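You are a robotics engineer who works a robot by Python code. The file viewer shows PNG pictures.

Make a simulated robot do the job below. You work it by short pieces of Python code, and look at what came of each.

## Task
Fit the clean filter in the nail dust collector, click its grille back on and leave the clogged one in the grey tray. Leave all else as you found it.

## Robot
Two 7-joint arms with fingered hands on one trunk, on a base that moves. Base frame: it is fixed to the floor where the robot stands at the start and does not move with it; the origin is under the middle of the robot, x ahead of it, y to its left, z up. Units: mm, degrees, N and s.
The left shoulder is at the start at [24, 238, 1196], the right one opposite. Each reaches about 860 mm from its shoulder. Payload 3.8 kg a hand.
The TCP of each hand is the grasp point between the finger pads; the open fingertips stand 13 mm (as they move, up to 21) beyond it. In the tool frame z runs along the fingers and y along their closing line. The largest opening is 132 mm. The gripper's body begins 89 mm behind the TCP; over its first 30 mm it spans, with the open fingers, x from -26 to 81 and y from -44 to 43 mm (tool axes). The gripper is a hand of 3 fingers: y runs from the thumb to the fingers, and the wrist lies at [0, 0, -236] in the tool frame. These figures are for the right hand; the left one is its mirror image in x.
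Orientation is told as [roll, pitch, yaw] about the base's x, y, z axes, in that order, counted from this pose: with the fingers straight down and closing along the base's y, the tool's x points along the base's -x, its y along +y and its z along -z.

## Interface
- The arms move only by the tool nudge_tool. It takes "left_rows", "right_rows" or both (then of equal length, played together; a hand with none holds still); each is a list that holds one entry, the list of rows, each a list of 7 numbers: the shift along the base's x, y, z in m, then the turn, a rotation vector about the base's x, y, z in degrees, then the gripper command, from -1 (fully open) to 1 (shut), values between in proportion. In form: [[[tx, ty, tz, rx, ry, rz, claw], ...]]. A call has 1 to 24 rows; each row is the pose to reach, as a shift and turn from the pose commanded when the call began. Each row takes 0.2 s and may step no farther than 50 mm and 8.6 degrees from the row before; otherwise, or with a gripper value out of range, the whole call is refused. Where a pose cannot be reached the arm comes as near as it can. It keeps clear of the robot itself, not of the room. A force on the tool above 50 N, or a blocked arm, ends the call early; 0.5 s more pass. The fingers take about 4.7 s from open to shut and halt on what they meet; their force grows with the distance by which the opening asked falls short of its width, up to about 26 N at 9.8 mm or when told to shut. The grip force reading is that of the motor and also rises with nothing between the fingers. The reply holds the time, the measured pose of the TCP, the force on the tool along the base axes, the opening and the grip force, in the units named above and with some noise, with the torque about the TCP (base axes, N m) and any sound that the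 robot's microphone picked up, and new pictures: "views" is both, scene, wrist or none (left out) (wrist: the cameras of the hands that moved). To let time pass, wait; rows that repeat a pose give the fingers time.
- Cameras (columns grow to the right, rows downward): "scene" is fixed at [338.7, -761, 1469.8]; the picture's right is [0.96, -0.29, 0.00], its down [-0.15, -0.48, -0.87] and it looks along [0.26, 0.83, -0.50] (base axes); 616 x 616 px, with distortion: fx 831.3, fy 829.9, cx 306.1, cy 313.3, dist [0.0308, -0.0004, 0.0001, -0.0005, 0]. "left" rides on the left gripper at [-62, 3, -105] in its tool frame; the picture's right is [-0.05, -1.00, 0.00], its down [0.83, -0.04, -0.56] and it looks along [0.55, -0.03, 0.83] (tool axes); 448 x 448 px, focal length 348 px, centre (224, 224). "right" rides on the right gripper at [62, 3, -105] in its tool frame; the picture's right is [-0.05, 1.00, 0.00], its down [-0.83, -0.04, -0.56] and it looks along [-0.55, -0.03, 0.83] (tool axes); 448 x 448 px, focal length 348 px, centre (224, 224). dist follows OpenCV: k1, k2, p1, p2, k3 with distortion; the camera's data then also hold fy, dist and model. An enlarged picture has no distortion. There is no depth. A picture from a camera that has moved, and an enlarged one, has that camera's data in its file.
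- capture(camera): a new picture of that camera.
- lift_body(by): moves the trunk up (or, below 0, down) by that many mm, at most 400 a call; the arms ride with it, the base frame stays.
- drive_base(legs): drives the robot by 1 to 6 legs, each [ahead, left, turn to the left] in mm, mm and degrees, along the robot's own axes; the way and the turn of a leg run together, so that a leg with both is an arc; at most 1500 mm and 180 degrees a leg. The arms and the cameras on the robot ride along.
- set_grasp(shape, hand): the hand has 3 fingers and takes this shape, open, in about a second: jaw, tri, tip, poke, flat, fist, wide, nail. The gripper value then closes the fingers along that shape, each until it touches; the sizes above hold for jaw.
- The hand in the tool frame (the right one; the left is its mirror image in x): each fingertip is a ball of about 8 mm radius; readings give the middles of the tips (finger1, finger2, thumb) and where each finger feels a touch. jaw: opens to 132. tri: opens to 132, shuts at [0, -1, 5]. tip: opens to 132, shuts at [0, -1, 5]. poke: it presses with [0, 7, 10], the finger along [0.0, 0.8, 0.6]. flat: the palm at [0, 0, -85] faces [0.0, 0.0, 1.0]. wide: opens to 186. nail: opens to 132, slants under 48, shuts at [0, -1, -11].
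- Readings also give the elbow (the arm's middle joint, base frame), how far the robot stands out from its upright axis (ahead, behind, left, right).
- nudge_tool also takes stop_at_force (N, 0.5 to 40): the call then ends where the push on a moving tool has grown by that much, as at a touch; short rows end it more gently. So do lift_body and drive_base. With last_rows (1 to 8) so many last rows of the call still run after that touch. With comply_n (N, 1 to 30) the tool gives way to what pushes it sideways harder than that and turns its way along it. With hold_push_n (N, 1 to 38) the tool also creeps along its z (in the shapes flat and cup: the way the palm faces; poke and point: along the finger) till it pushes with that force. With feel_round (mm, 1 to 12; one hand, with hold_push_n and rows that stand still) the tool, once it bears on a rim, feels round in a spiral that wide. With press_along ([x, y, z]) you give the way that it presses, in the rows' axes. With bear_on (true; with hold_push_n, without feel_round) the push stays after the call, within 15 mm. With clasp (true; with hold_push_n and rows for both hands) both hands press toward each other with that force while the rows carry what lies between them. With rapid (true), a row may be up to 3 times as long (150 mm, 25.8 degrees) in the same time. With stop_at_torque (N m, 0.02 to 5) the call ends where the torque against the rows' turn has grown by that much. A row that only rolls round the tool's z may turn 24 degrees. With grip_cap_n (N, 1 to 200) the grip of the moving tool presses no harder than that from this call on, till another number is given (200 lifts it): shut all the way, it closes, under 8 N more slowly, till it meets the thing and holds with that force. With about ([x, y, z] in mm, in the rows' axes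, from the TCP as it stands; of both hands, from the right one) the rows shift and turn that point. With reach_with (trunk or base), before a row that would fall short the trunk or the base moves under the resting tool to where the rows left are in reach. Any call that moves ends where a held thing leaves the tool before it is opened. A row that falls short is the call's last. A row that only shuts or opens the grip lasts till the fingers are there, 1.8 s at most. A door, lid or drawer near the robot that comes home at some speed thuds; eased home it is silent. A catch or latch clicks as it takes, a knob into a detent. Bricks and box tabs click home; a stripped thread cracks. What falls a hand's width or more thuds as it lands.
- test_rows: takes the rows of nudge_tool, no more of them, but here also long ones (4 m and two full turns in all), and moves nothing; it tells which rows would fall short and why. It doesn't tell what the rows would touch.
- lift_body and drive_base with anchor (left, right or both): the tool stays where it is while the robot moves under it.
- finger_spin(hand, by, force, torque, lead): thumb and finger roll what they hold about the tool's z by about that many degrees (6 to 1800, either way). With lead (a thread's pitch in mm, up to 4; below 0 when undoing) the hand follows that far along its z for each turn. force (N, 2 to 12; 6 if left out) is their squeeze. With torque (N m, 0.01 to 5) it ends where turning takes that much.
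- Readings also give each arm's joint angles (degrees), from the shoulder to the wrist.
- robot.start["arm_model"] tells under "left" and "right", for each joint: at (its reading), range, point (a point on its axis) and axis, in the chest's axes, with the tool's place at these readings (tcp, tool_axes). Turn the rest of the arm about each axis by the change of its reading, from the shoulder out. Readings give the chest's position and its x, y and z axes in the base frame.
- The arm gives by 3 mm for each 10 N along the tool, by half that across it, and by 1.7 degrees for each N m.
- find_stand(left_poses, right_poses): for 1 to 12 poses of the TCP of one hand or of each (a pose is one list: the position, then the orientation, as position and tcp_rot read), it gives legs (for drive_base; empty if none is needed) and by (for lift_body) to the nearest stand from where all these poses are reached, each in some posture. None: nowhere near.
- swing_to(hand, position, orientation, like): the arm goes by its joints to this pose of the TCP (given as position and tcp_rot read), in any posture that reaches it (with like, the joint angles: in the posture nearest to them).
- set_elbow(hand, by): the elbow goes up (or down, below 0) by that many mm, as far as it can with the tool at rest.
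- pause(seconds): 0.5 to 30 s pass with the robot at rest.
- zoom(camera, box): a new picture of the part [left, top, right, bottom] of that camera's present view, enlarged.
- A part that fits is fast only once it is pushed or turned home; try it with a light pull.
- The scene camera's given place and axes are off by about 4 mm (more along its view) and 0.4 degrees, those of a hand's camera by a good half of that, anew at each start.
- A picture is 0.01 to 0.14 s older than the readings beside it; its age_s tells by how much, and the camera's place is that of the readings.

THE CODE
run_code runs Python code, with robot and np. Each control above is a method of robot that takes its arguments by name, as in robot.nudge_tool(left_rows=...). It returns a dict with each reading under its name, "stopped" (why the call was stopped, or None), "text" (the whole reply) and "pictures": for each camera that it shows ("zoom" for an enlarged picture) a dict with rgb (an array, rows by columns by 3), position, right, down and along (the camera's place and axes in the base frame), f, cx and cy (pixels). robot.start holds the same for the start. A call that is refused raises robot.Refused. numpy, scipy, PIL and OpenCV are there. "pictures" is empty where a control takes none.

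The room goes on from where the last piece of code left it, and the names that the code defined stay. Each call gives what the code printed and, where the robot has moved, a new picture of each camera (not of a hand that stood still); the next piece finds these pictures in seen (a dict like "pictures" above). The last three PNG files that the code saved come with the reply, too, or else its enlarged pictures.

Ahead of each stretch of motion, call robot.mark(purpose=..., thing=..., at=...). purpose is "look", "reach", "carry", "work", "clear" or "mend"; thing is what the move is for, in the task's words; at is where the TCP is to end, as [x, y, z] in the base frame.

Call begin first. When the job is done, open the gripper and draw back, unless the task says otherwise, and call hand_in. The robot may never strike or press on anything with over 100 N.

Request:
begin()

```text
The code runs in /workdir/runs/start0.
time_s: 0.0
left_position: [529.5, 315.2, 998.7]
left_tcp_rot: [0.0, 0.0, -0.1]
left_ft_force: [0.1, 0.4, 0.2]
left_wrist_torque: [-0.02, -0.01, -0.01]
left_finger_gap: 131.9
left_grasp_force: 0.0
left_shape: jaw
left_fingertips: [[-11.8, 74.2, 5.2], [12.3, 74.2, 5.4], [0.0, -75.6, 3.1]]
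left_joint angles: [83.5, 65.2, -66.1, 80.3, -86.7, 93.0, -56.8]
left_elbow: [263.8, 452.9, 1216.9]
right_position: [369.6, -41.9, 985.5]
right_tcp_rot: [0.0, 0.0, -0.1]
right_ft_force: [1.0, 0.7, 0.0]
right_wrist_torque: [-0.03, 0.01, 0.0]
right_finger_gap: 131.9
right_grasp_force: 0.1
right_shape: jaw
right_fingertips: [[11.5, 73.6, 5.5], [-12.8, 73.5, 5.0], [-0.5, -75.6, 4.5]]
right_joint angles: [100.1, 44.7, -80.1, 112.0, 98.0, -82.4, -2.4]
right_elbow: [327.3, -335.0, 1257.6]
trunk travel left (down, up): [-482.0, 0.0]
robot x, y, heading: [1.7, -0.3, -0.2]
stands out: [616.0, 280.0, 520.0, 397.0]
chest position: [-18.2, 0.0, 1183.4]
chest axes: [[0.9927, 0.0, -0.121], [0.0, 1.0, 0.0], [0.121, 0.0, 0.9927]]
at 0 s; pictures: scene, right, left
```

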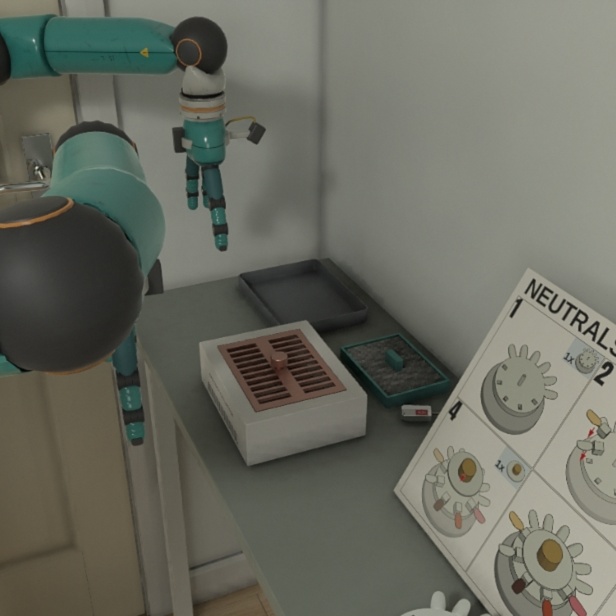

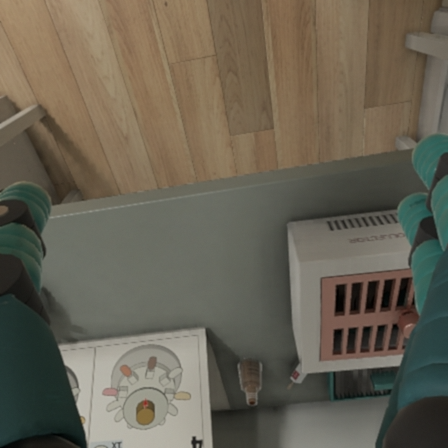

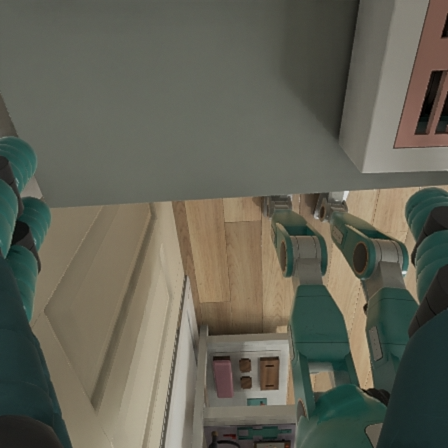

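```python
from PIL import Image
import json
print({k:v for k,v in robot.start.items() if k not in ('pictures','text')})
for k,p in robot.start['pictures'].items():
    print(k,{a:b for a,b in p.items() if a!='rgb'})
z1=robot.zoom(camera='scene',box=[190,300,390,500])
z2=robot.zoom(camera='scene',box=[325,310,465,450])
z3=robot.zoom(camera='scene',box=[225,215,385,375])
for z in (z1,z2,z3): print({a:b for a,b in z['pictures']['zoom'].items() if a!='rgb'}, z['pictures']['zoom']['rgb'].shape)
```

```text
{'stopped': None, 'time_s': 0.0, 'left_position': [529.5, 315.2, 998.7], 'left_tcp_rot': [0.0, 0.0, -0.1], 'left_ft_force': [0.1, 0.4, 0.2], 'left_wrist_torque': [-0.02, -0.01, -0.01], 'left_finger_gap': 131.9, 'left_grasp_force': 0.0, 'left_shape': 'jaw', 'left_fingertips': [[-11.8, 74.2, 5.2], [12.3, 74.2, 5.4], [0.0, -75.6, 3.1]], 'left_joint angles': [83.5, 65.2, -66.1, 80.3, -86.7, 93.0, -56.8], 'left_elbow': [263.8, 452.9, 1216.9], 'right_position': [369.6, -41.9, 985.5], 'right_tcp_rot': [0.0, 0.0, -0.1], 'right_ft_force': [1.0, 0.7, 0.0], 'right_wrist_torque': [-0.03, 0.01, 0.0], 'right_finger_gap': 131.9, 'right_grasp_force': 0.1, 'right_shape': 'jaw', 'right_fingertips': [[11.5, 73.6, 5.5], [-12.8, 73.5, 5.0], [-0.5, -75.6, 4.5]], 'right_joint angles': [100.1, 44.7, -80.1, 112.0, 98.0, -82.4, -2.4], 'right_elbow': [327.3, -335.0, 1257.6], 'trunk travel left (down, up)': [-482.0, 0.0], 'robot x, y, heading': [1.7, -0.3, -0.2], 'stands out': [616.0, 280.0, 520.0, 397.0], 'chest position': [-18.2, 0.0, 1183.4], 'chest axes': [[0.9927, 0.0, -0.121], [0.0, 1.0, 0.0], [0.121, 0.0, 0.9927]], 'arm_model': {'left': {'at': [83.51, 65.17, -66.14, 80.27, -86.68, 92.99, -56.77], 'range': [[-66.0, 170.0], [-23.0, 147.0], [-147.0, 147.0], [2.0, 144.0], [-164.0, 164.0], [-115.0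, 115.0], [-172.0, 172.0]], 'point': [[20.0, 173.9, 0.0], [40.3, 237.6, 17.3], [104.6, 308.4, 31.5], [276.0, 453.5, 68.6], [370.2, 426.1, 86.8], [536.7, 315.3, 117.7], [543.3, 315.3, 63.1]], 'axis': [[0.0, -0.9553, -0.2955], [0.1131, -0.2936, 0.9492], [-0.6651, -0.7321, -0.1472], [0.1952, 0.0199, -0.9806], [-0.8229, 0.5473, -0.1527], [0.544, 0.8365, 0.0661], [-0.1207, 0.0, 0.9927]], 'slides': [False, False, False, False, False, False, False], 'tcp': [565.2, 315.3, -117.0], 'tool_axes': [[-0.9927, 0.0, -0.1207], [0.0, 1.0, 0.0], [0.1207, 0.0, -0.9927]]}, 'right': {'at': [100.09, 44.68, -80.08, 112.04, 97.97, -82.4, -2.43], 'range': [[-66.0, 170.0], [-23.0, 147.0], [-147.0, 147.0], [2.0, 144.0], [-164.0, 164.0], [-115.0, 115.0], [-172.0, 172.0]], 'point': [[20.0, -173.9, 0.0], [40.1, -235.8, 22.9], [124.6, -274.0, 50.4], [334.0, -336.3, 114.1], [368.2, -242.8, 109.8], [380.2, -42.3, 84.4], [386.9, -42.3, 29.8]], 'axis': [[0.0, -0.9553, 0.2955], [0.1751, -0.291, -0.9406], [0.8734, -0.395, 0.2848], [-0.2508, 0.1364, 0.9584], [0.0592, 0.9903, -0.1255], [0.9917, -0.044, 0.1212], [0.1213, 0.0005, -0.9926]], 'slides': [False, False, False, False, False, False, False], 'tcp': [408.9, -42.2, -150.2], 'tool_axes': [[-0.9926, 0.0016, -0.1213], [0.0015, 1.0, 0.0007], [0.1213, 0.0005, -0.9926]]}}}
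scene {'position': array([ 338.7, -761. , 1469.8]), 'right': array([ 0.9556, -0.2947,  0.    ]), 'down': array([-0.1477, -0.4788, -0.8654]), 'along': array([ 0.2551,  0.827 , -0.501 ]), 'f': 831.3, 'cx': 306.1, 'cy': 313.3, 'fy': 829.9, 'dist': array([ 0.0308, -0.0004,  0.0001, -0.0005,  0.    ]), 'model': 'radial', 'age_s': 0.11}
right {'position': array([ 307.6,  -38.1, 1090. ]), 'right': array([ 5.260e-02,  9.986e-01, -7.000e-04]), 'down': array([ 0.8304, -0.0434,  0.5553]), 'along': array([ 0.5546, -0.0298, -0.8317]), 'f': 348.0, 'cx': 224.0, 'cy': 224.0, 'age_s': 0.117}
left {'position': array([ 592.4,  319.1, 1103.5]), 'right': array([ 5.310e-02, -9.985e-01,  1.000e-04]), 'down': array([-0.8304, -0.044 ,  0.5555]), 'along': array([-0.5547, -0.0296, -0.8315]), 'f': 348.0, 'cx': 224.0, 'cy': 224.0, 'age_s': 0.109}
{'position': array([ 338.7, -761. , 1469.8]), 'right': array([ 0.9556, -0.2947,  0.    ]), 'down': array([-0.1477, -0.4788, -0.8654]), 'along': array([ 0.2551,  0.827 , -0.501 ]), 'f': 2559.0, 'cx': 357.3, 'cy': 41.0, 'age_s': 0.11} (616, 616, 3)
{'position': array([ 338.7, -761. , 1469.8]), 'right': array([ 0.9556, -0.2947,  0.    ]), 'down': array([-0.1477, -0.4788, -0.8654]), 'along': array([ 0.2551,  0.827 , -0.501 ]), 'f': 3654.4, 'cx': -82.8, 'cy': 14.3, 'age_s': 0.11} (616, 616, 3)
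{'position': array([ 338.7, -761. , 1469.8]), 'right': array([ 0.9556, -0.2947,  0.    ]), 'down': array([-0.1477, -0.4788, -0.8654]), 'along': array([ 0.2551,  0.827 , -0.501 ]), 'f': 3196.5, 'cx': 312.0, 'cy': 378.3, 'age_s': 0.11} (616, 616, 3)
at 0 s; pictures: 002_zoom.png, 003_zoom.png, 004_zoom.png
```

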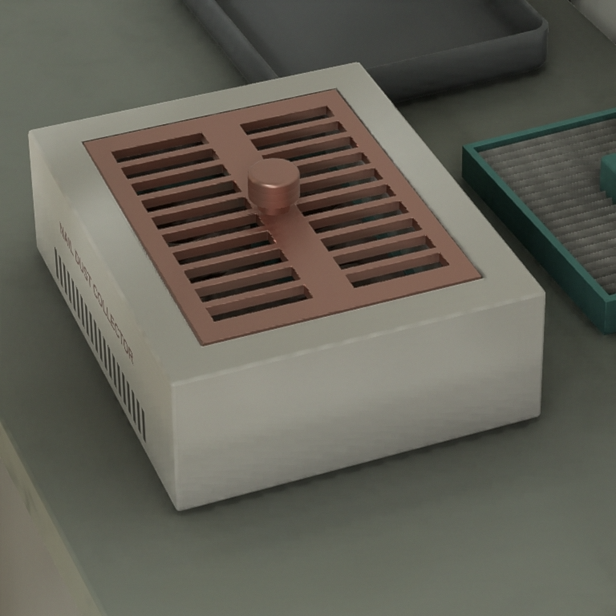

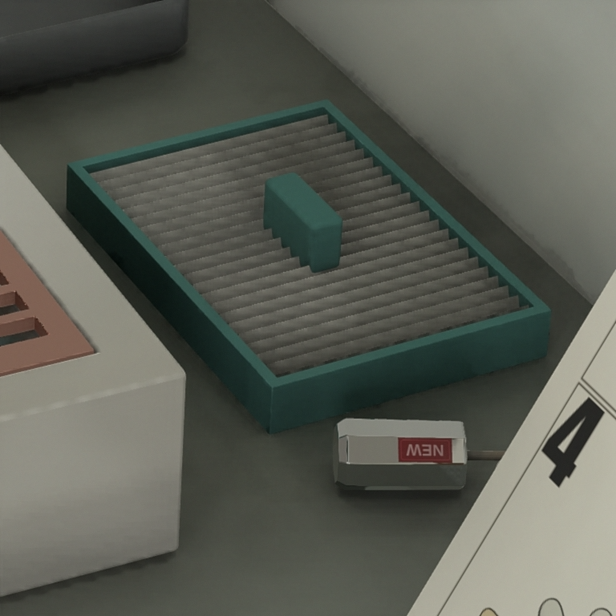

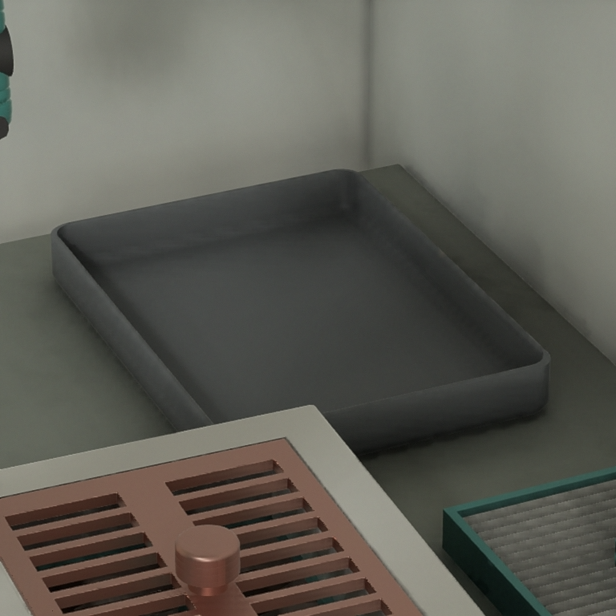

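```python
z4=robot.zoom(camera='right',box=[268,190,448,370])
z5=robot.zoom(camera='right',box=[220,300,368,448])
z6=robot.zoom(camera='left',box=[248,0,448,200])
```

```text
at 0 s; pictures: 005_zoom.png, 006_zoom.png, 007_zoom.png
```

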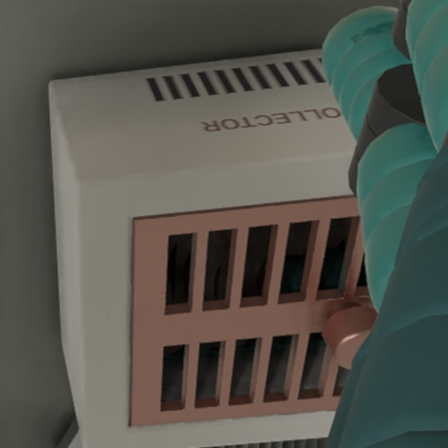

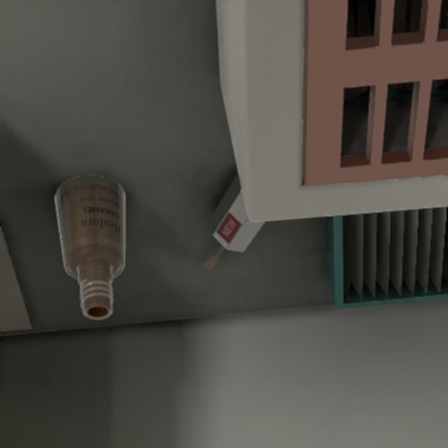

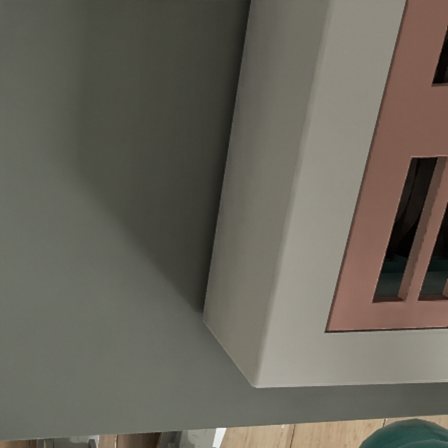

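```python
z7=robot.zoom(camera='scene',box=[340,320,452,432])
z8=robot.zoom(camera='scene',box=[120,230,330,440])
z9=robot.zoom(camera='scene',box=[300,300,616,616])
```

```text
at 0 s; pictures: 008_zoom.png, 009_zoom.png, 010_zoom.png
```

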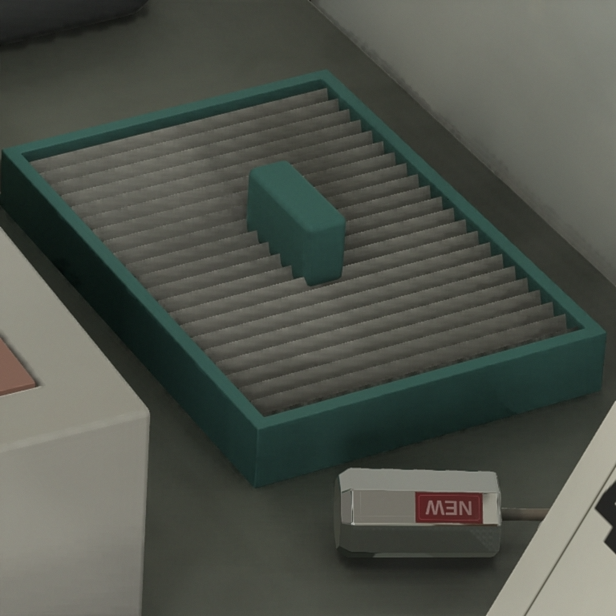

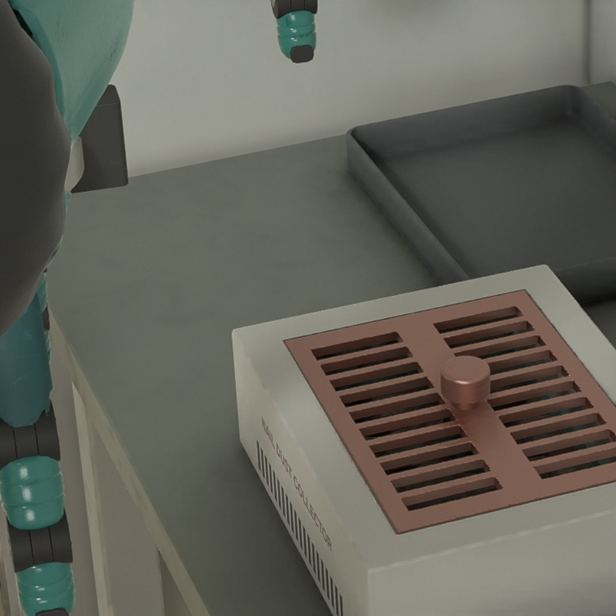

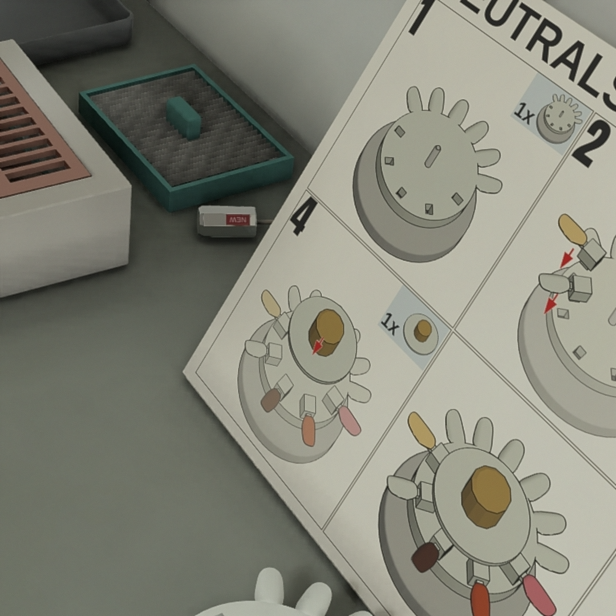

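```python
import cv2
from scipy.spatial.transform import Rotation as Rot
def P(z): 
    return z['pictures']['zoom'] if 'pictures' in z else z
def ray(p,u,v):
    p=P(p)
    if 'dist' in p:
        K=np.array([[p['f'],0,p['cx']],[0,p['fy'],p['cy']],[0,0,1]])
        x,y=cv2.undistortPoints(np.array([[[u,v]]],float),K,np.array(p['dist']))[0,0]
    else:
        x,y=(u-p['cx'])/p['f'],(v-p['cy'])/p['f']
    d=p['along']+x*p['right']+y*p['down']
    return np.array(p['position'],float),d/np.linalg.norm(d)
def tri(*obs):
    A=np.zeros((3,3));b=np.zeros(3);rs=[ray(*o) for o in obs]
    for o,d in rs:
        M=np.eye(3)-np.outer(d,d);A+=M;b+=M@o
    X=np.linalg.solve(A,b)
    return X.round(1),[round(float(np.linalg.norm(np.cross(X-o,d))),1) for o,d in rs]
def onz(p,u,v,z):
    o,d=ray(p,u,v);return (o+d*(z-o[2])/d[2]).round(1)
def proj(p,X):
    p=P(p);d=np.array(X,float)-p['position'];w=d@p['along']
    return np.array([p['cx']+p['f']*(d@p['right'])/w,p['cy']+p.get('fy',p['f'])*(d@p['down'])/w])
print('g NL',tri((z1,202,345),(z4,133,217)))
print('g NR',tri((z1,483,277),(z4,131,425)))
print('g FL',tri((z1,82,141),(z6,326,332)))
print('b NL top',tri((z1,172,383),(z4,78,182)))
print('b NL bot',tri((z1,178,511),(z4,49,82)))
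print('b FL top',tri((z1,29,131),(z6,254,387)))
print('b FL bot',tri((z1,37,247),(z6,204,318)))
print('b NR top',tri((z1,545,292),(z5,251,221)))
print('filter NR top',tri((z2,550,310),(z5,336,309)))
print('knob',tri((z1,273,173),(z4,362,355)))
```

```text
g NL (array([520.9,  36.2, 859.9]), [1.0, 1.0])
g NR (array([642.5,  47.8, 859.5]), [0.9, 0.9])
g FL (array([504.8, 191.4, 863.4]), [0.1, 0.1])
b NL top (array([503.7,  15.7, 859.9]), [0.8, 0.8])
b NL bot (array([504. ,  15.3, 796.5]), [1.2, 1.2])
b FL top (array([484. , 208.8, 862.2]), [0.3, 0.3])
b FL bot (array([484.2, 208.7, 799.2]), [0.3, 0.3])
b NR top (array([663.1,  30.2, 859.8]), [1.1, 1.1])
filter NR top (array([810.6,  90.3, 812. ]), [1.3, 1.3])
knob (array([573.3, 119.3, 880.3]), [1.8, 1.8])
at 0 s; pictures: none, as the robot has not moved
```

```python
for zz in (861,):
    g=np.array([onz(z1,*p,zz) for p in [(82,141),(336,89),(483,277),(202,345)]]);print('grille',g,g.mean(0),np.linalg.norm(np.diff(np.vstack([g,g[:1]]),axis=0),axis=1))
    b=np.array([onz(z1,*p,zz) for p in [(29,131),(359,63),(545,292),(172,383)]]);print('body',b,b.mean(0),np.linalg.norm(np.diff(np.vstack([b,b[:1]]),axis=0),axis=1))
def rect(c):
    e=np.diff(np.vstack([c,c[:1]]),axis=0)
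    return c.mean(0).round(1),np.linalg.norm(e,axis=1).round(1),((np.degrees(np.arctan2(e[:,1],e[:,0]))+45)%90-45).round(1)
print(rect(g),rect(b))
for zz in (812,815,818):
    f=np.array([onz(z2,*p,zz) for p in [(67,166),(326,100),(550,310),(272,388)]]);print('filter',f,rect(f))
print('filter bottom',onz(z2,270,433,797),onz(z2,547,355,797),onz(z2,67,209,797))
for zz in (828,832,836):
    h=np.array([onz(z7,*p,zz) for p in [(248,169),(288,160),(346,219),(306,231)]]);print('tab',rect(h))
for zz in (820,825):
    t=np.array([onz(z3,*p,zz) for p in [(48,228),(354,166),(556,360)]]);print('tray',t)
print(onz(z3,546,410,797),onz(z3,52,277,797))
print('table corner',onz(z3,400,164,797),onz(z3,616,348,797),onz(z8,70,195,797),onz(z8,345,131,797),onz(z8,50,305,797),onz(z8,210,612,797))
for zz in (878,882,886): print('knob',onz(z1,273,173,zz))
zk=robot.zoom(camera='scene',box=[255,335,305,385])
```

```text
grille [[505.5 195.2 861. ]
 [626.3 204.7 861. ]
 [641.   44.4 861. ]
 [519.7  33.5 861. ]] [573.125 119.45  861.   ] [121.17297553 160.97260637 121.78875153 162.32230284]
body [[484.5 210.4 861. ]
 [643.4 224.1 861. ]
 [661.6  27.1 861. ]
 [502.7  13.4 861. ]] [573.05 118.75 861.  ] [159.48949809 197.83892438 159.48949809 197.83892438]
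(array([573.1, 119.4, 861. ]), array([121.2, 161. , 121.8, 162.3]), array([4.5, 5.2, 5.1, 5. ])) (array([573. , 118.8, 861. ]), array([159.5, 197.8, 159.5, 197.8]), array([4.9, 5.3, 4.9, 5.3]))
filter [[691.7 213.  812. ]
 [791.1 226.8 812. ]
 [809.4  88.3 812. ]
 [710.   75.3 812. ]] (array([750.6, 150.8, 812. ]), array([100.4, 139.7, 100.2, 138.9]), array([7.9, 7.5, 7.5, 7.6]))
filter [[690.1 208.6 815. ]
 [789.1 222.3 815. ]
 [807.3  84.4 815. ]
 [708.3  71.4 815. ]] (array([748.7, 146.7, 815. ]), array([ 99.9, 139.1,  99.8, 138.4]), array([7.9, 7.5, 7.5, 7.6]))
filter [[688.5 204.1 818. ]
 [787.  217.8 818. ]
 [805.1  80.5 818. ]
 [706.6  67.6 818. ]] (array([746.8, 142.5, 818. ]), array([ 99.4, 138.5,  99.3, 137.7]), array([7.9, 7.5, 7.5, 7.6]))
filter bottom [709.1  72.7 797. ] [808.3  85.2 797. ] [690.9 209.8 797. ]
tab (array([749.3, 147.9, 828. ]), array([11.6, 30.6, 12.1, 31.8]), array([ 4.9,  6.6, 10.5,  5.8]))
tab (array([746.8, 142.2, 832. ]), array([11.6, 30.4, 12. , 31.6]), array([ 4.4,  6.4, 10.1,  5.8]))
tab (array([744.2, 136.6, 836. ]), array([11.5, 30.3, 11.9, 31.4]), array([ 5. ,  6.4, 10.2,  5.9]))
tray [[597.2 472.6 820. ]
 [745.2 491.5 820. ]
 [769.5 296.5 820. ]]
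tray [[595.2 463.1 825. ]
 [742.1 481.9 825. ]
 [766.2 288.3 825. ]]
[765.9 296.1 797. ] [597.3 469.5 797. ]
table corner [781.1 531.5 797. ] [813. 336. 797.] [438.5 483.3 797. ] [606.6 514.5 797. ] [412.3 365.5 797. ] [446.6  86.  797. ]
knob [573.  119.7 878. ]
knob [571.4 113.8 882. ]
knob [569.8 107.8 886. ]
at 0 s; pictures: 011_zoom.png
```

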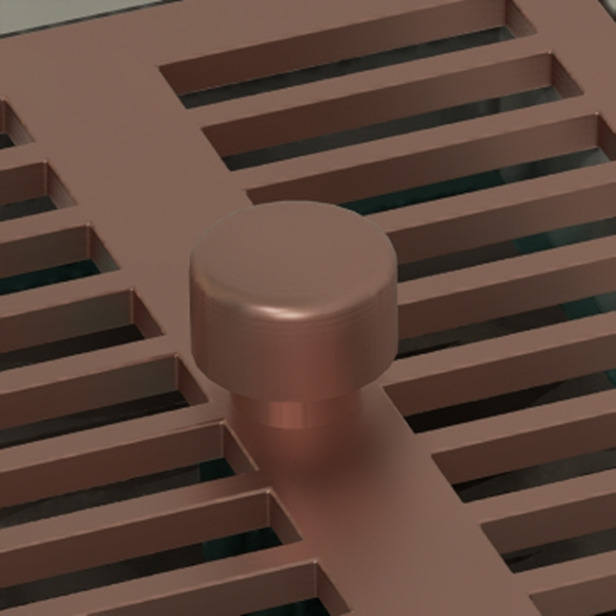

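```python
S=robot.start['pictures']
print('left wall floor line',onz(S['scene'],192,606,0),onz(S['scene'],255,588,0))
print('door floor line',onz(S['left'],172,202,0),onz(S['left'],185,275,0),onz(S['left'],197,325,0))
print('feet',onz(S['left'],277,197,0),onz(S['left'],330,193,0),onz(S['left'],277,215,0))
print('table front edge',onz(S['left'],50,207,797),onz(S['left'],400,187,797),onz(S['right'],60,216,797),onz(S['right'],400,162,797))
print('table back edge',onz(z5,30,332,797),onz(z5,330,307,797))
print('board',onz(S['right'],205,328,797),onz(S['scene'],394,490,797),tri((S['right'],205,328),(S['scene'],394,490)))
print('bottle',onz(z5,90,195,797),'cap',onz(z2,400,455,805))
for yl in (95,-85):
  for yr in (5,95,-85):
    L=[[573,119,845,0,0,yl],[573,119,930,0,0,yl],[683,384,825,0,0,yl+2],[683,384,900,0,0,yl+2],[749,148,822,0,0,yl+2.6],[749,148,920,0,0,yl+2.6]]
    Rr=[[573,119,872,0,0,yr],[573,119,940,0,0,yr],[550,-90,940,0,0,yr]]
    r=robot.find_stand(left_poses=L,right_poses=Rr)
    print(yl,yr,r['text'])
```

```text
left wall floor line [471.6 515.8   0. ] [615.1 523.2   0. ]
door floor line [-57.2 474.9   0. ] [-411.4  430.7    0. ] [-724.4  376.9    0. ]
feet [-16.   94.2   0. ] [ 10.5 -94.    0. ] [-92.7  83.6   0. ]
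table front edge [399.4 487.5 797. ] [441.1 136.7 797. ] [ 484.9 -211.4  797. ] [444.  113.9 797. ]
table back edge [854.1 -57.8 797. ] [838.2  95.1 797. ]
board [659.7 -80.9 797. ] [657.6 -79.2 797. ] (array([657. , -80.7, 798.9]), [0.3, 0.3])
bottle [738.5 -25.3 797. ] cap [737.9  41.  805. ]
95 5 legs: [[225.0, 0.0, 0.0]]
by: -100.0
95 95 legs: [[225.0, 0.0, 0.0]]
by: -100.0
95 -85 legs: [[225.0, 0.0, 0.0]]
by: -100.0
-85 5 legs: [[225.0, 0.0, 0.0]]
by: -100.0
-85 95 legs: [[225.0, 0.0, 0.0]]
by: -100.0
-85 -85 legs: [[225.0, 0.0, 0.0]]
by: -100.0
at 0 s; pictures: scene
```

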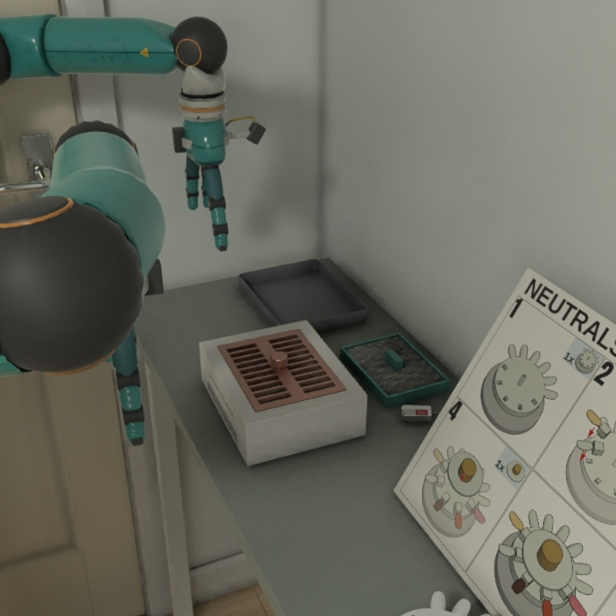

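```python
za=robot.zoom(camera='right',box=[0,0,240,240])
zb=robot.zoom(camera='scene',box=[0,0,330,330])
zc=robot.zoom(camera='left',box=[0,150,298,448])
print(onz(S['right'],40,108,0),onz(S['right'],75,195,0),onz(S['right'],408,42,0),onz(S['right'],398,145,0))
AM=robot.start['arm_model']
def fk(side,q,chest_p,chest_ax):
    m=AM[side];Rm=np.eye(3);t=np.zeros(3);pts=[]
    for i in range(7):
        p=np.array(m['point'][i]);a=np.array(m['axis'][i])
        pts.append(Rm@p+t)
        Ri=Rot.from_rotvec(a/np.linalg.norm(a)*np.radians(q[i]-m['at'][i])).as_matrix()
        t=Rm@(p-Ri@p)+t;Rm=Rm@Ri
    C=np.array(chest_ax).T
    pts.append(Rm@np.array(m['tcp'])+t)
    return np.array(pts)@C.T+chest_p, C@Rm@np.array(m['tool_axes']).T
st=robot.start
pts,Rt=fk('left',st['left_joint angles'],st['chest position'],st['chest axes']);print(pts.round(0),Rt.round(2))
from scipy.optimize import least_squares
R0=np.diag([-1.,1,-1])
def Rtool(rpy): return Rot.from_euler('xyz',rpy,degrees=True).as_matrix()@R0
def ik(side,pos,rpy,q0,cp,ca):
    rg=np.array(AM[side]['range']);q0=np.array(q0,float)
    def f(q):
        p,Rm=fk(side,q,cp,ca)
        return np.r_[p[-1]-pos,300*Rot.from_matrix(Rm@Rtool(rpy).T).as_rotvec(),0.02*(q-q0)]
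    s=least_squares(f,np.clip(q0,rg[:,0]+.1,rg[:,1]-.1),bounds=(rg[:,0],rg[:,1]))
    return s.x.round(0),round(np.linalg.norm(s.fun[:6]),1),fk(side,s.x,cp,ca)[0][3].round(0)
for base in ([180,-80,0],[170,-70,0]):
    cp=np.array(st['chest position'])+base;print(base)
    for pos,y in [([573,119,845],95),([573,119,930],95),([683,384,825],97),([683,384,930],97),([749,148,822],97.6),([749,148,930],97.6),([560,300,980],95)]:
        print('L',pos,ik('left',pos,[0,0,y],st['left_joint angles'],cp,st['chest axes']))
    for pos,y in [([573,119,872],5),([573,119,940],5),([520,-120,940],5)]:
        print('R',pos,ik('right',pos,[0,0,y],st['right_joint angles'],cp,st['chest axes']))
```

```text
[ 575.7 -620.8    0. ] [ 882.5 -601.6    0. ] [451.4 467.7   0. ] [754.  507.2   0. ]
[[   2.  174. 1181.]
 [  24.  238. 1196.]
 [  89.  308. 1202.]
 [ 264.  454. 1218.]
 [ 360.  426. 1225.]
 [ 529.  315. 1236.]
 [ 529.  315. 1181.]
 [ 529.  315.  999.]] [[-1.  0.  0.]
 [ 0.  1.  0.]
 [-0.  0. -1.]]
[180, -80, 0]
L [573, 119, 845] (array([  60.,   58.,  -61.,  114., -107.,   87.,   71.]), np.float64(0.0), array([ 425.,  378., 1104.]))
L [573, 119, 930] (array([ 75.,  65., -66., 117., -93.,  88.,  73.]), np.float64(0.0), array([ 435.,  384., 1180.]))
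L [683, 384, 825] (array([ 63.,  69., -70.,  68., -89.,  72.,  19.]), np.float64(0.0), array([ 399.,  413., 1150.]))
L [683, 384, 930] (array([ 72.,  76., -69.,  74., -85.,  83.,  20.]), np.float64(0.0), array([ 389.,  423., 1203.]))
L [749, 148, 822] (array([ 74.,  42., -69.,  62., -99.,  79.,  41.]), np.float64(0.0), array([ 491.,  287., 1118.]))
L [749, 148, 930] (array([ 83.,  48., -69.,  68., -93.,  88.,  44.]), np.float64(0.0), array([ 493.,  302., 1178.]))
L [560, 300, 980] (array([ 76.,  94., -70., 115., -81.,  81.,  43.]), np.float64(0.0), array([ 309.,  457., 1258.]))
R [573, 119, 872] (array([ 99.,  -5., -85.,  55.,  93., -78., -16.]), np.float64(0.0), array([ 487., -161., 1170.]))
R [573, 119, 940] (array([106.,  -1., -81.,  58.,  97., -83., -15.]), np.float64(0.0), array([ 492., -167., 1211.]))
R [520, -120, 940] (array([ 96.,  43., -83., 118.,  92., -79.,  -1.]), np.float64(0.0), array([ 511., -414., 1232.]))
[170, -70, 0]
L [573, 119, 845] (array([  61.,   56.,  -61.,  111., -107.,   88.,   70.]), np.float64(0.0), array([ 424.,  377., 1102.]))
L [573, 119, 930] (array([ 75.,  62., -66., 115., -94.,  88.,  73.]), np.float64(0.0), array([ 434.,  384., 1177.]))
L [683, 384, 825] (array([ 64.,  67., -69.,  66., -90.,  73.,  19.]), np.float64(0.0), array([ 398.,  415., 1147.]))
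L [683, 384, 930] (array([ 73.,  74., -69.,  72., -86.,  83.,  21.]), np.float64(0.0), array([ 389.,  426., 1199.]))
L [749, 148, 822] (array([ 75.,  39., -70.,  57., -99.,  79.,  40.]), np.float64(0.0), array([ 487.,  280., 1118.]))
L [749, 148, 930] (array([ 84.,  46., -69.,  64., -93.,  88.,  43.]), np.float64(0.0), array([ 490.,  297., 1177.]))
L [560, 300, 980] (array([ 76.,  92., -69., 113., -81.,  82.,  44.]), np.float64(0.0), array([ 312.,  463., 1253.]))
R [573, 119, 872] (array([ 99.,  -3., -85.,  55.,  93., -78., -17.]), np.float64(0.0), array([ 481., -159., 1170.]))
R [573, 119, 940] (array([105.,   0., -81.,  59.,  97., -83., -16.]), np.float64(0.0), array([ 486., -165., 1211.]))
R [520, -120, 940] (array([ 96.,  45., -83., 117.,  92., -79.,  -3.]), np.float64(0.0), array([ 498., -413., 1232.]))
at 0 s; pictures: 019_zoom.png, 020_zoom.png, 021_zoom.png
```

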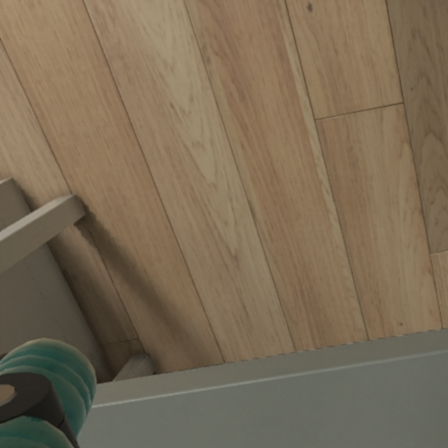

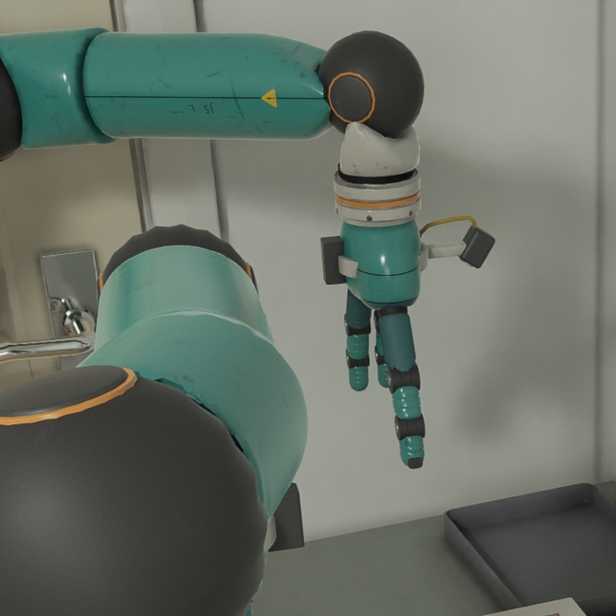

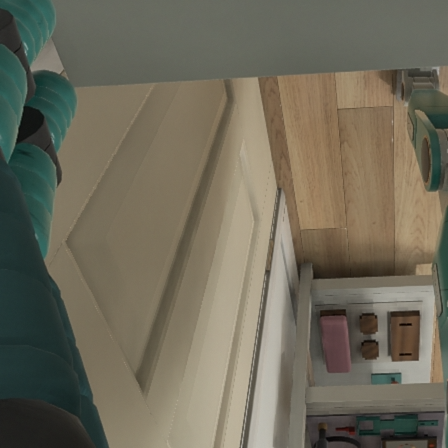

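```python
robot.mark(purpose='reach',thing='nail dust collector',at=[550,-127,985])
r=robot.drive_base(legs=[[178,-85,0]])
print(r['text'])
```

```text
time_s: 2.2
left_position: [710.2, 229.8, 998.9]
left_tcp_rot: [0.0, 0.0, -0.1]
left_ft_force: [0.1, -0.9, 0.0]
left_wrist_torque: [0.02, 0.0, -0.01]
left_finger_gap: 131.9
left_grasp_force: 0.0
left_shape: jaw
left_fingertips: [[-11.8, 74.2, 5.2], [12.3, 74.2, 5.4], [0.0, -75.6, 3.1]]
left_joint angles: [83.5, 65.2, -66.1, 80.3, -86.7, 93.0, -56.8]
left_elbow: [446.7, 368.5, 1216.4]
right_position: [549.5, -127.6, 985.4]
right_tcp_rot: [0.0, 0.0, -0.1]
right_ft_force: [-0.1, -0.4, -0.5]
right_wrist_torque: [-0.01, -0.02, -0.01]
right_finger_gap: 131.9
right_grasp_force: 0.0
right_shape: jaw
right_fingertips: [[11.5, 73.6, 5.5], [-12.8, 73.5, 5.0], [-0.5, -75.6, 4.5]]
right_joint angles: [100.1, 44.7, -80.1, 112.0, 98.0, -82.4, -2.4]
right_elbow: [508.5, -422.1, 1257.3]
trunk travel left (down, up): [-482.0, 0.0]
robot x, y, heading: [179.3, -83.8, -0.0]
stands out: [616.0, 280.0, 520.0, 397.0]
chest position: [161.8, -84.7, 1183.0]
chest axes: [[0.9927, 0.0, -0.1204], [0.0, 1.0, -0.0002], [0.1204, 0.0002, 0.9927]]
at 2 s; pictures: scene, right, left
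```

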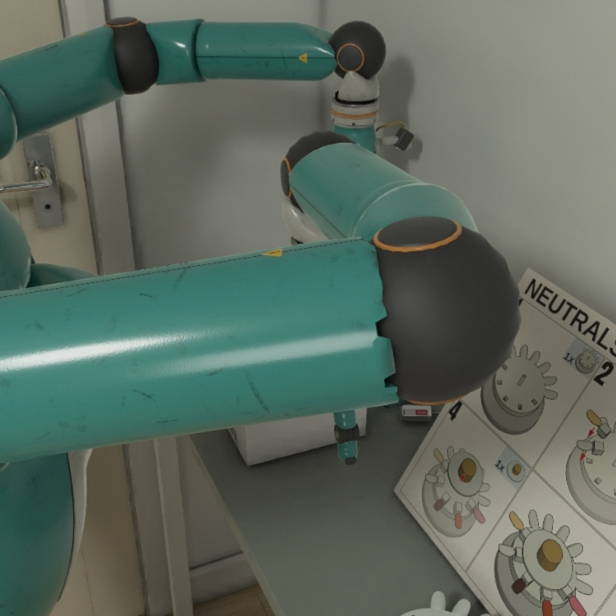

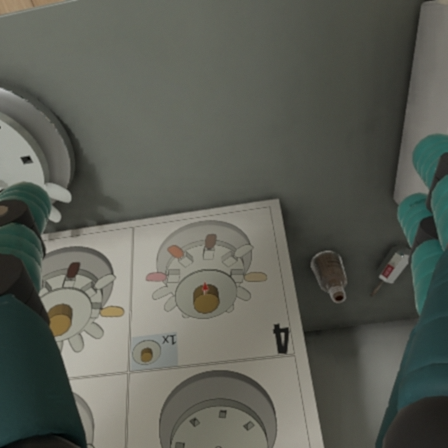

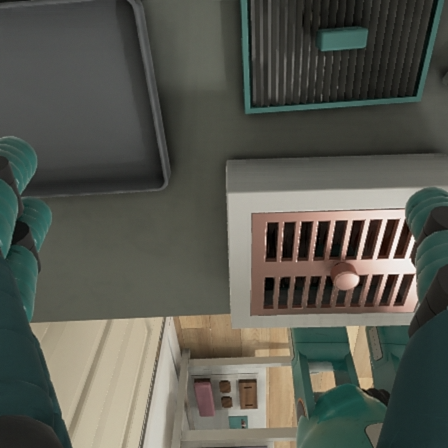

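```python
S1=dict(seen)
l1=robot.zoom(camera='left',box=[215,140,435,360])
l2=robot.zoom(camera='left',box=[228,0,448,220])
l3=robot.zoom(camera='left',box=[0,0,220,220])
```

```text
at 2 s; pictures: 024_zoom.png, 025_zoom.png, 026_zoom.png
```

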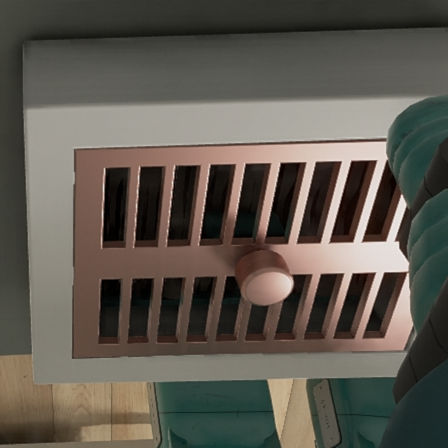

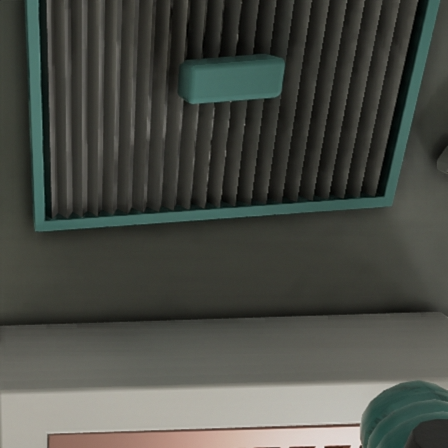

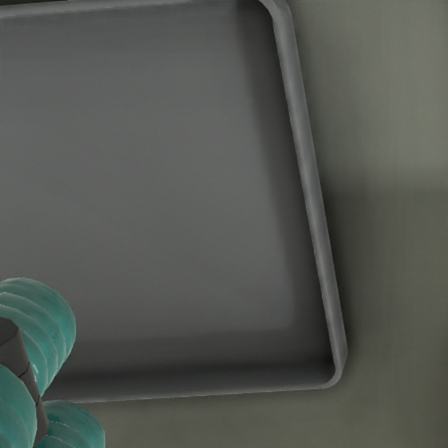

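```python
print('g FL',tri((z1,82,141),(z6,326,332),(l1,72,357.5)),tri((z6,326,332),(l1,72,357.5)))
print('g FR',tri((z1,336,89),(l1,74,149)))
print('b FL',tri((z6,254,387),(l1,33,383)))
print('b FR',tri((z1,359,63),(l1,24,107)))
print('knob',tri((zk,293,258),(l1,267,286)),tri((z4,362,355),(l1,267,286)))
print('f FL',tri((z2,67,166),(l2,35,232)),'f NL',tri((z2,272,388),(l2,393,206)))
print('tab',tri((z7,297,195),(l2,234,82)))
print('tray',onz(l3,340,388,821),onz(l3,277,-5,821),onz(l3,50,401,821),onz(l3,0,14,821))
```

```text
g FL (array([504.5, 192.9, 864.1]), [1.5, 1.2, 2.2]) (array([506.9, 194.8, 868.5]), [0.6, 0.6])
g FR (array([624.5, 204.1, 862.7]), [1.8, 1.8])
b FL (array([486.9, 212.4, 868.2]), [0.8, 0.8])
b FR (array([642. , 225.1, 861.7]), [1.9, 1.9])
knob (array([571.3, 118.2, 880.5]), [1.6, 1.6]) (array([572. , 119.5, 883.1]), [0.5, 0.5])
f FL (array([689.8, 212.4, 813.3]), [1.6, 1.6]) f NL (array([707.3,  71.8, 815. ]), [1.1, 1.1])
tab (array([748.6, 149.1, 827.3]), [1.2, 1.2])
tray [617.2 279.5 821. ] [765.3 294.7 821. ] [603.7 411.9 821. ] [755.  388.9 821. ]
at 2 s; pictures: none, as the robot has not moved
```

```python
from scipy.interpolate import PchipInterpolator
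last=r
def claw(g): return float(np.clip(1-2*g/132,-1,1))
def ease(t): return t*t*(3-2*t)
def bez(ctrl,n):
    ctrl=np.array(ctrl,float);ts=np.linspace(0,1,400)
    from math import comb
    k=len(ctrl)-1
    c=sum(comb(k,i)*(ts**i*(1-ts)**(k-i))[:,None]*ctrl[i] for i in range(k+1))
    return c
def rounded(ctrl,rad=40):
    ctrl=np.array(ctrl,float);out=[ctrl[0]]
    for i in range(1,len(ctrl)-1):
        a,b,c=ctrl[i-1:i+2];la,lc=np.linalg.norm(b-a),np.linalg.norm(c-b)
        ra=min(rad,la*0.5);rc=min(rad,lc*0.5)
        out+=list(bez([b+(a-b)/la*ra,b,b+(c-b)/lc*rc],0)[::10])
    out.append(ctrl[-1]);return np.array(out)
def rows(side,way,n,g,yaw=None,rad=40,rpy=None,start=None):
    p0=np.array(last[side+'_position'] if start is None else start,float)
    c=rounded([p0]+list(way),rad)
    s=np.r_[0,np.cumsum(np.linalg.norm(np.diff(c,axis=0),axis=1))]
    rv=np.zeros(3)
    if yaw is not None: rpy=[0,0,yaw]
    if rpy is not None:
        rv=(Rot.from_euler('xyz',rpy,degrees=True)*Rot.from_euler('xyz',last[side+'_tcp_rot'],degrees=True).inv()).as_rotvec(degrees=True)
    out=[]
    for i in range(1,n+1):
        e=ease(i/n);p=np.array([np.interp(e*s[-1],s,c[:,k]) for k in range(3)])
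        out.append([*map(float,(p-p0)/1000),*map(float,rv*e),float(g)])
    return [out]
def show(r,side):
    print('t',r['time_s'],'stopped',r['stopped'])
    for k,v in r.items():
        if k.startswith(side+'_'): print(' ',k,v)
    known=('left_','right_','time_s','trunk','robot x','stands','chest')
    for ln in r['text'].splitlines():
        if not ln.startswith(known): print('  >>',ln)
def nudge(side,rw,**kw):
    global last
    last=robot.nudge_tool(**{side+'_rows':rw},**kw);show(last,side);return last
rw=rows('right',[[568,100,975],[572,119,925]],16,claw(48),yaw=5,rad=60)
print(robot.test_rows(right_rows=rw)['text'])
robot.mark(purpose='reach',thing='grille',at=[572,119,925])
nudge('right',rw);
```

```text
every row is in reach
right fingertips at the last pose, as now bent (base frame): [[554.0, 192.0, 920.0], [578.0, 194.0, 920.0], [579.0, 45.0, 921.0]]
t 5.9 stopped None
  right_position [572.1, 118.8, 924.6]
  right_tcp_rot [0.0, 0.1, 4.7]
  right_ft_force [-0.4, 0.4, -0.6]
  right_wrist_torque [-0.04, 0.04, -0.02]
  right_finger_gap 46.6
  right_grasp_force 0.0
  right_shape jaw
  right_fingertips [[12.1, 30.8, 4.7], [-11.6, 30.2, 5.9], [-0.1, -33.0, 4.4]]
  right_joint angles [104.6, -2.9, -82.3, 56.6, 96.8, -81.5, -15.3]
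  right_elbow [488.4, -167.5, 1200.9]
  >> right joints allow a turn about the tool's z of: [190.0, -150.0]
at 6 s; pictures: scene, right
```

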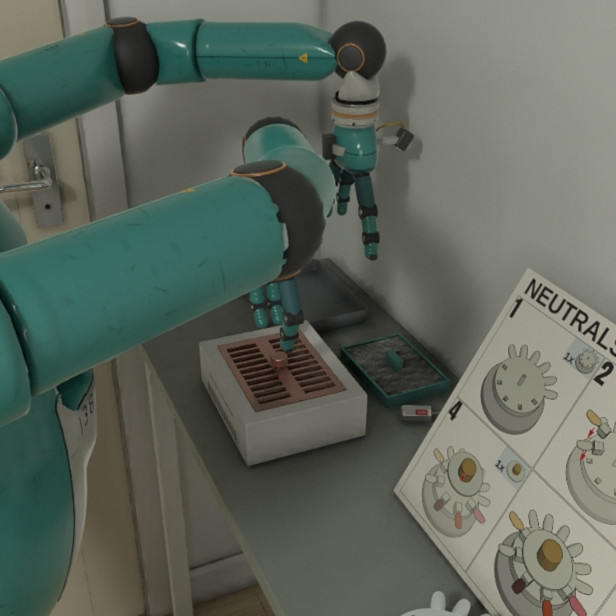

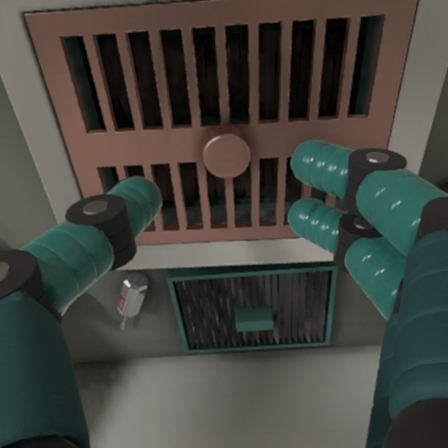

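```python
S2=dict(seen)
r1=robot.zoom(camera='right',box=[110,80,350,320])
l4=robot.zoom(camera='left',box=[270,200,430,360])
s4=robot.zoom(camera='scene',box=[225,275,335,385])
def tips(side,r=None):
    r=r or last
    return np.array(r[side+'_position'])+np.array(r[side+'_fingertips'])@Rtool(r[side+'_tcp_rot']).T
def overlay(p,pts,name,rad=8,lines=None,scale=2):
    p=P(p);im=cv2.resize(np.ascontiguousarray(p['rgb']),None,fx=scale,fy=scale,interpolation=cv2.INTER_CUBIC)
    for X in pts:
        uv=proj(p,X)*scale;w=(np.array(X)-p['position'])@p['along']
        cv2.circle(im,tuple(int(round(a)) for a in uv),max(2,int(round(rad*p['f']/w*scale))),(255,255,0),1)
    for L in lines or []:
        cv2.polylines(im,[np.round(np.array([proj(p,X)*scale for X in L])).astype(np.int32)],True,(255,0,0),1)
    Image.fromarray(im).save(name)
T=tips('right');print(T)
overlay(r1,T,'a.png');overlay(l4,T,'b.png');overlay(s4,T,'c.png',scale=1)
```

```text
[[557.50882446 148.50430492 919.92112563]
 [581.17617031 149.84809058 918.67976318]
 [574.89598075  85.91853083 920.19983217]]
at 6 s; pictures: a.png, b.png, c.png
```

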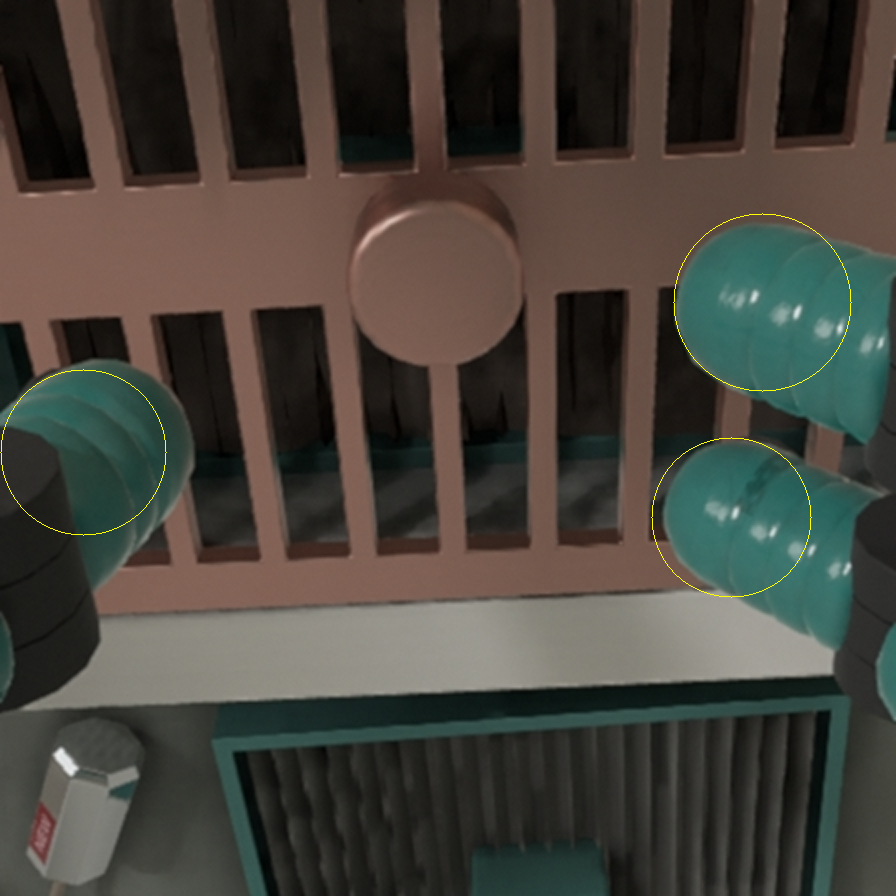

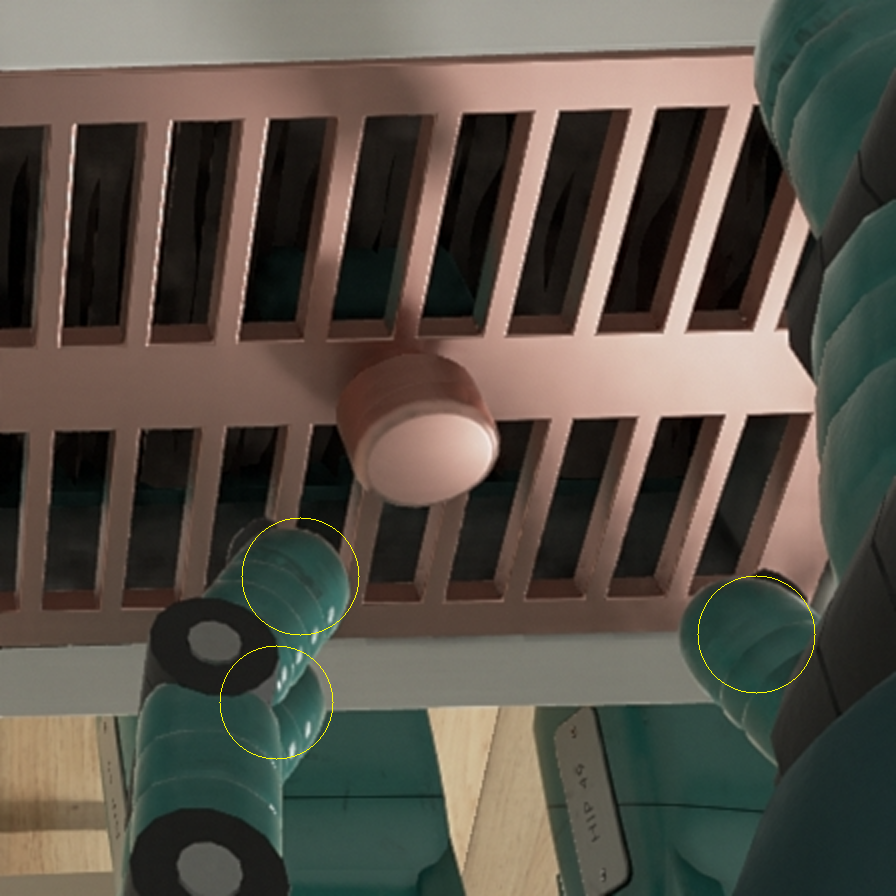

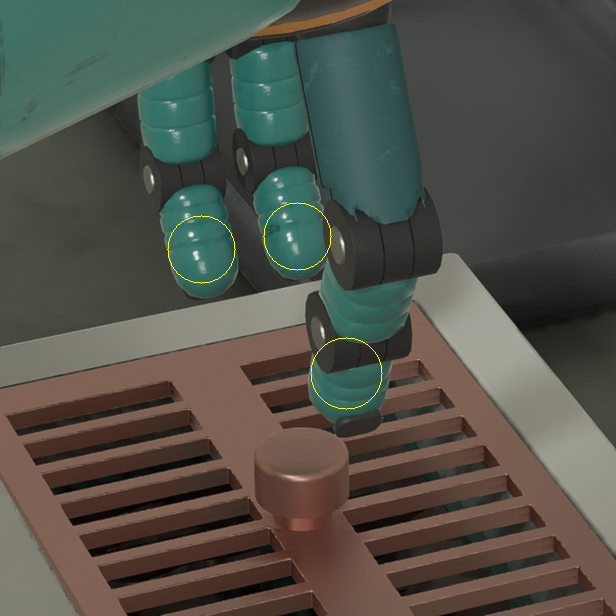

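```python
print('knob',tri((r1,437/2,283/2),(l4,428/2,454/2)))
print('slot corner',tri((r1,557/2,293/2),(l4,271/2,119/2)), tri((r1,625/2,290/2),(l4,175/2,123/2)))
print('slot corner',tri((r1,324/2,306/2),(l4,559/2,112/2)), tri((r1,255/2,309/2),(l4,629/2,111/2)))
for zz in (862,864,866):
    a=onz(S2['right'],25,13,zz);b=onz(S2['right'],418,0,zz);print(zz,a,b,onz(r1,50,615/2,zz),onz(r1,340,590/2,zz))
```

```text
knob (array([571.9, 119.9, 883.4]), [0.2, 0.2])
slot corner (array([596.2, 138.8, 829.7]), [2.3, 2.3]) (array([594.7, 152.2, 828.6]), [0.1, 0.1])
slot corner (array([600.9,  96.9, 832.2]), [6.7, 6.7]) (array([601.9,  85.5, 832.1]), [6.8, 6.8])
862 [521.1  35.4 862. ] [511.5 194.9 862. ] [639.   68.6 862. ] [631.  160.9 862. ]
864 [521.   36.4 864. ] [511.5 194.  864. ] [637.5  69.1 864. ] [629.6 160.4 864. ]
866 [520.9  37.4 866. ] [511.5 193.  866. ] [636.   69.7 866. ] [628.2 159.8 866. ]
at 6 s; pictures: none, as the robot has not moved
```

```python
for a,b in [((557,293),(307,339)),((625,290),(239,342)),((324,306),(507,335)),((255,309),(575,334)),((555,163),(287,425)),((306,178),(479,421)),((202,183),(573,419))]:
    print(tri((r1,a[0]/2,a[1]/2),(l4,b[0]/2,b[1]/2)))
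```

```text
(array([579.8, 136.2, 866.6]), [0.3, 0.3])
(array([578.8, 145.9, 866.4]), [0.5, 0.5])
(array([582.5, 105.2, 866.9]), [0.3, 0.3])
(array([583.4,  95.4, 867.2]), [0.9, 0.9])
(array([562.1, 135. , 866.7]), [0.4, 0.4])
(array([564.8, 104. , 867. ]), [0.6, 0.6])
(array([566.1,  90. , 867.3]), [0.3, 0.3])
at 6 s; pictures: none, as the robot has not moved
```

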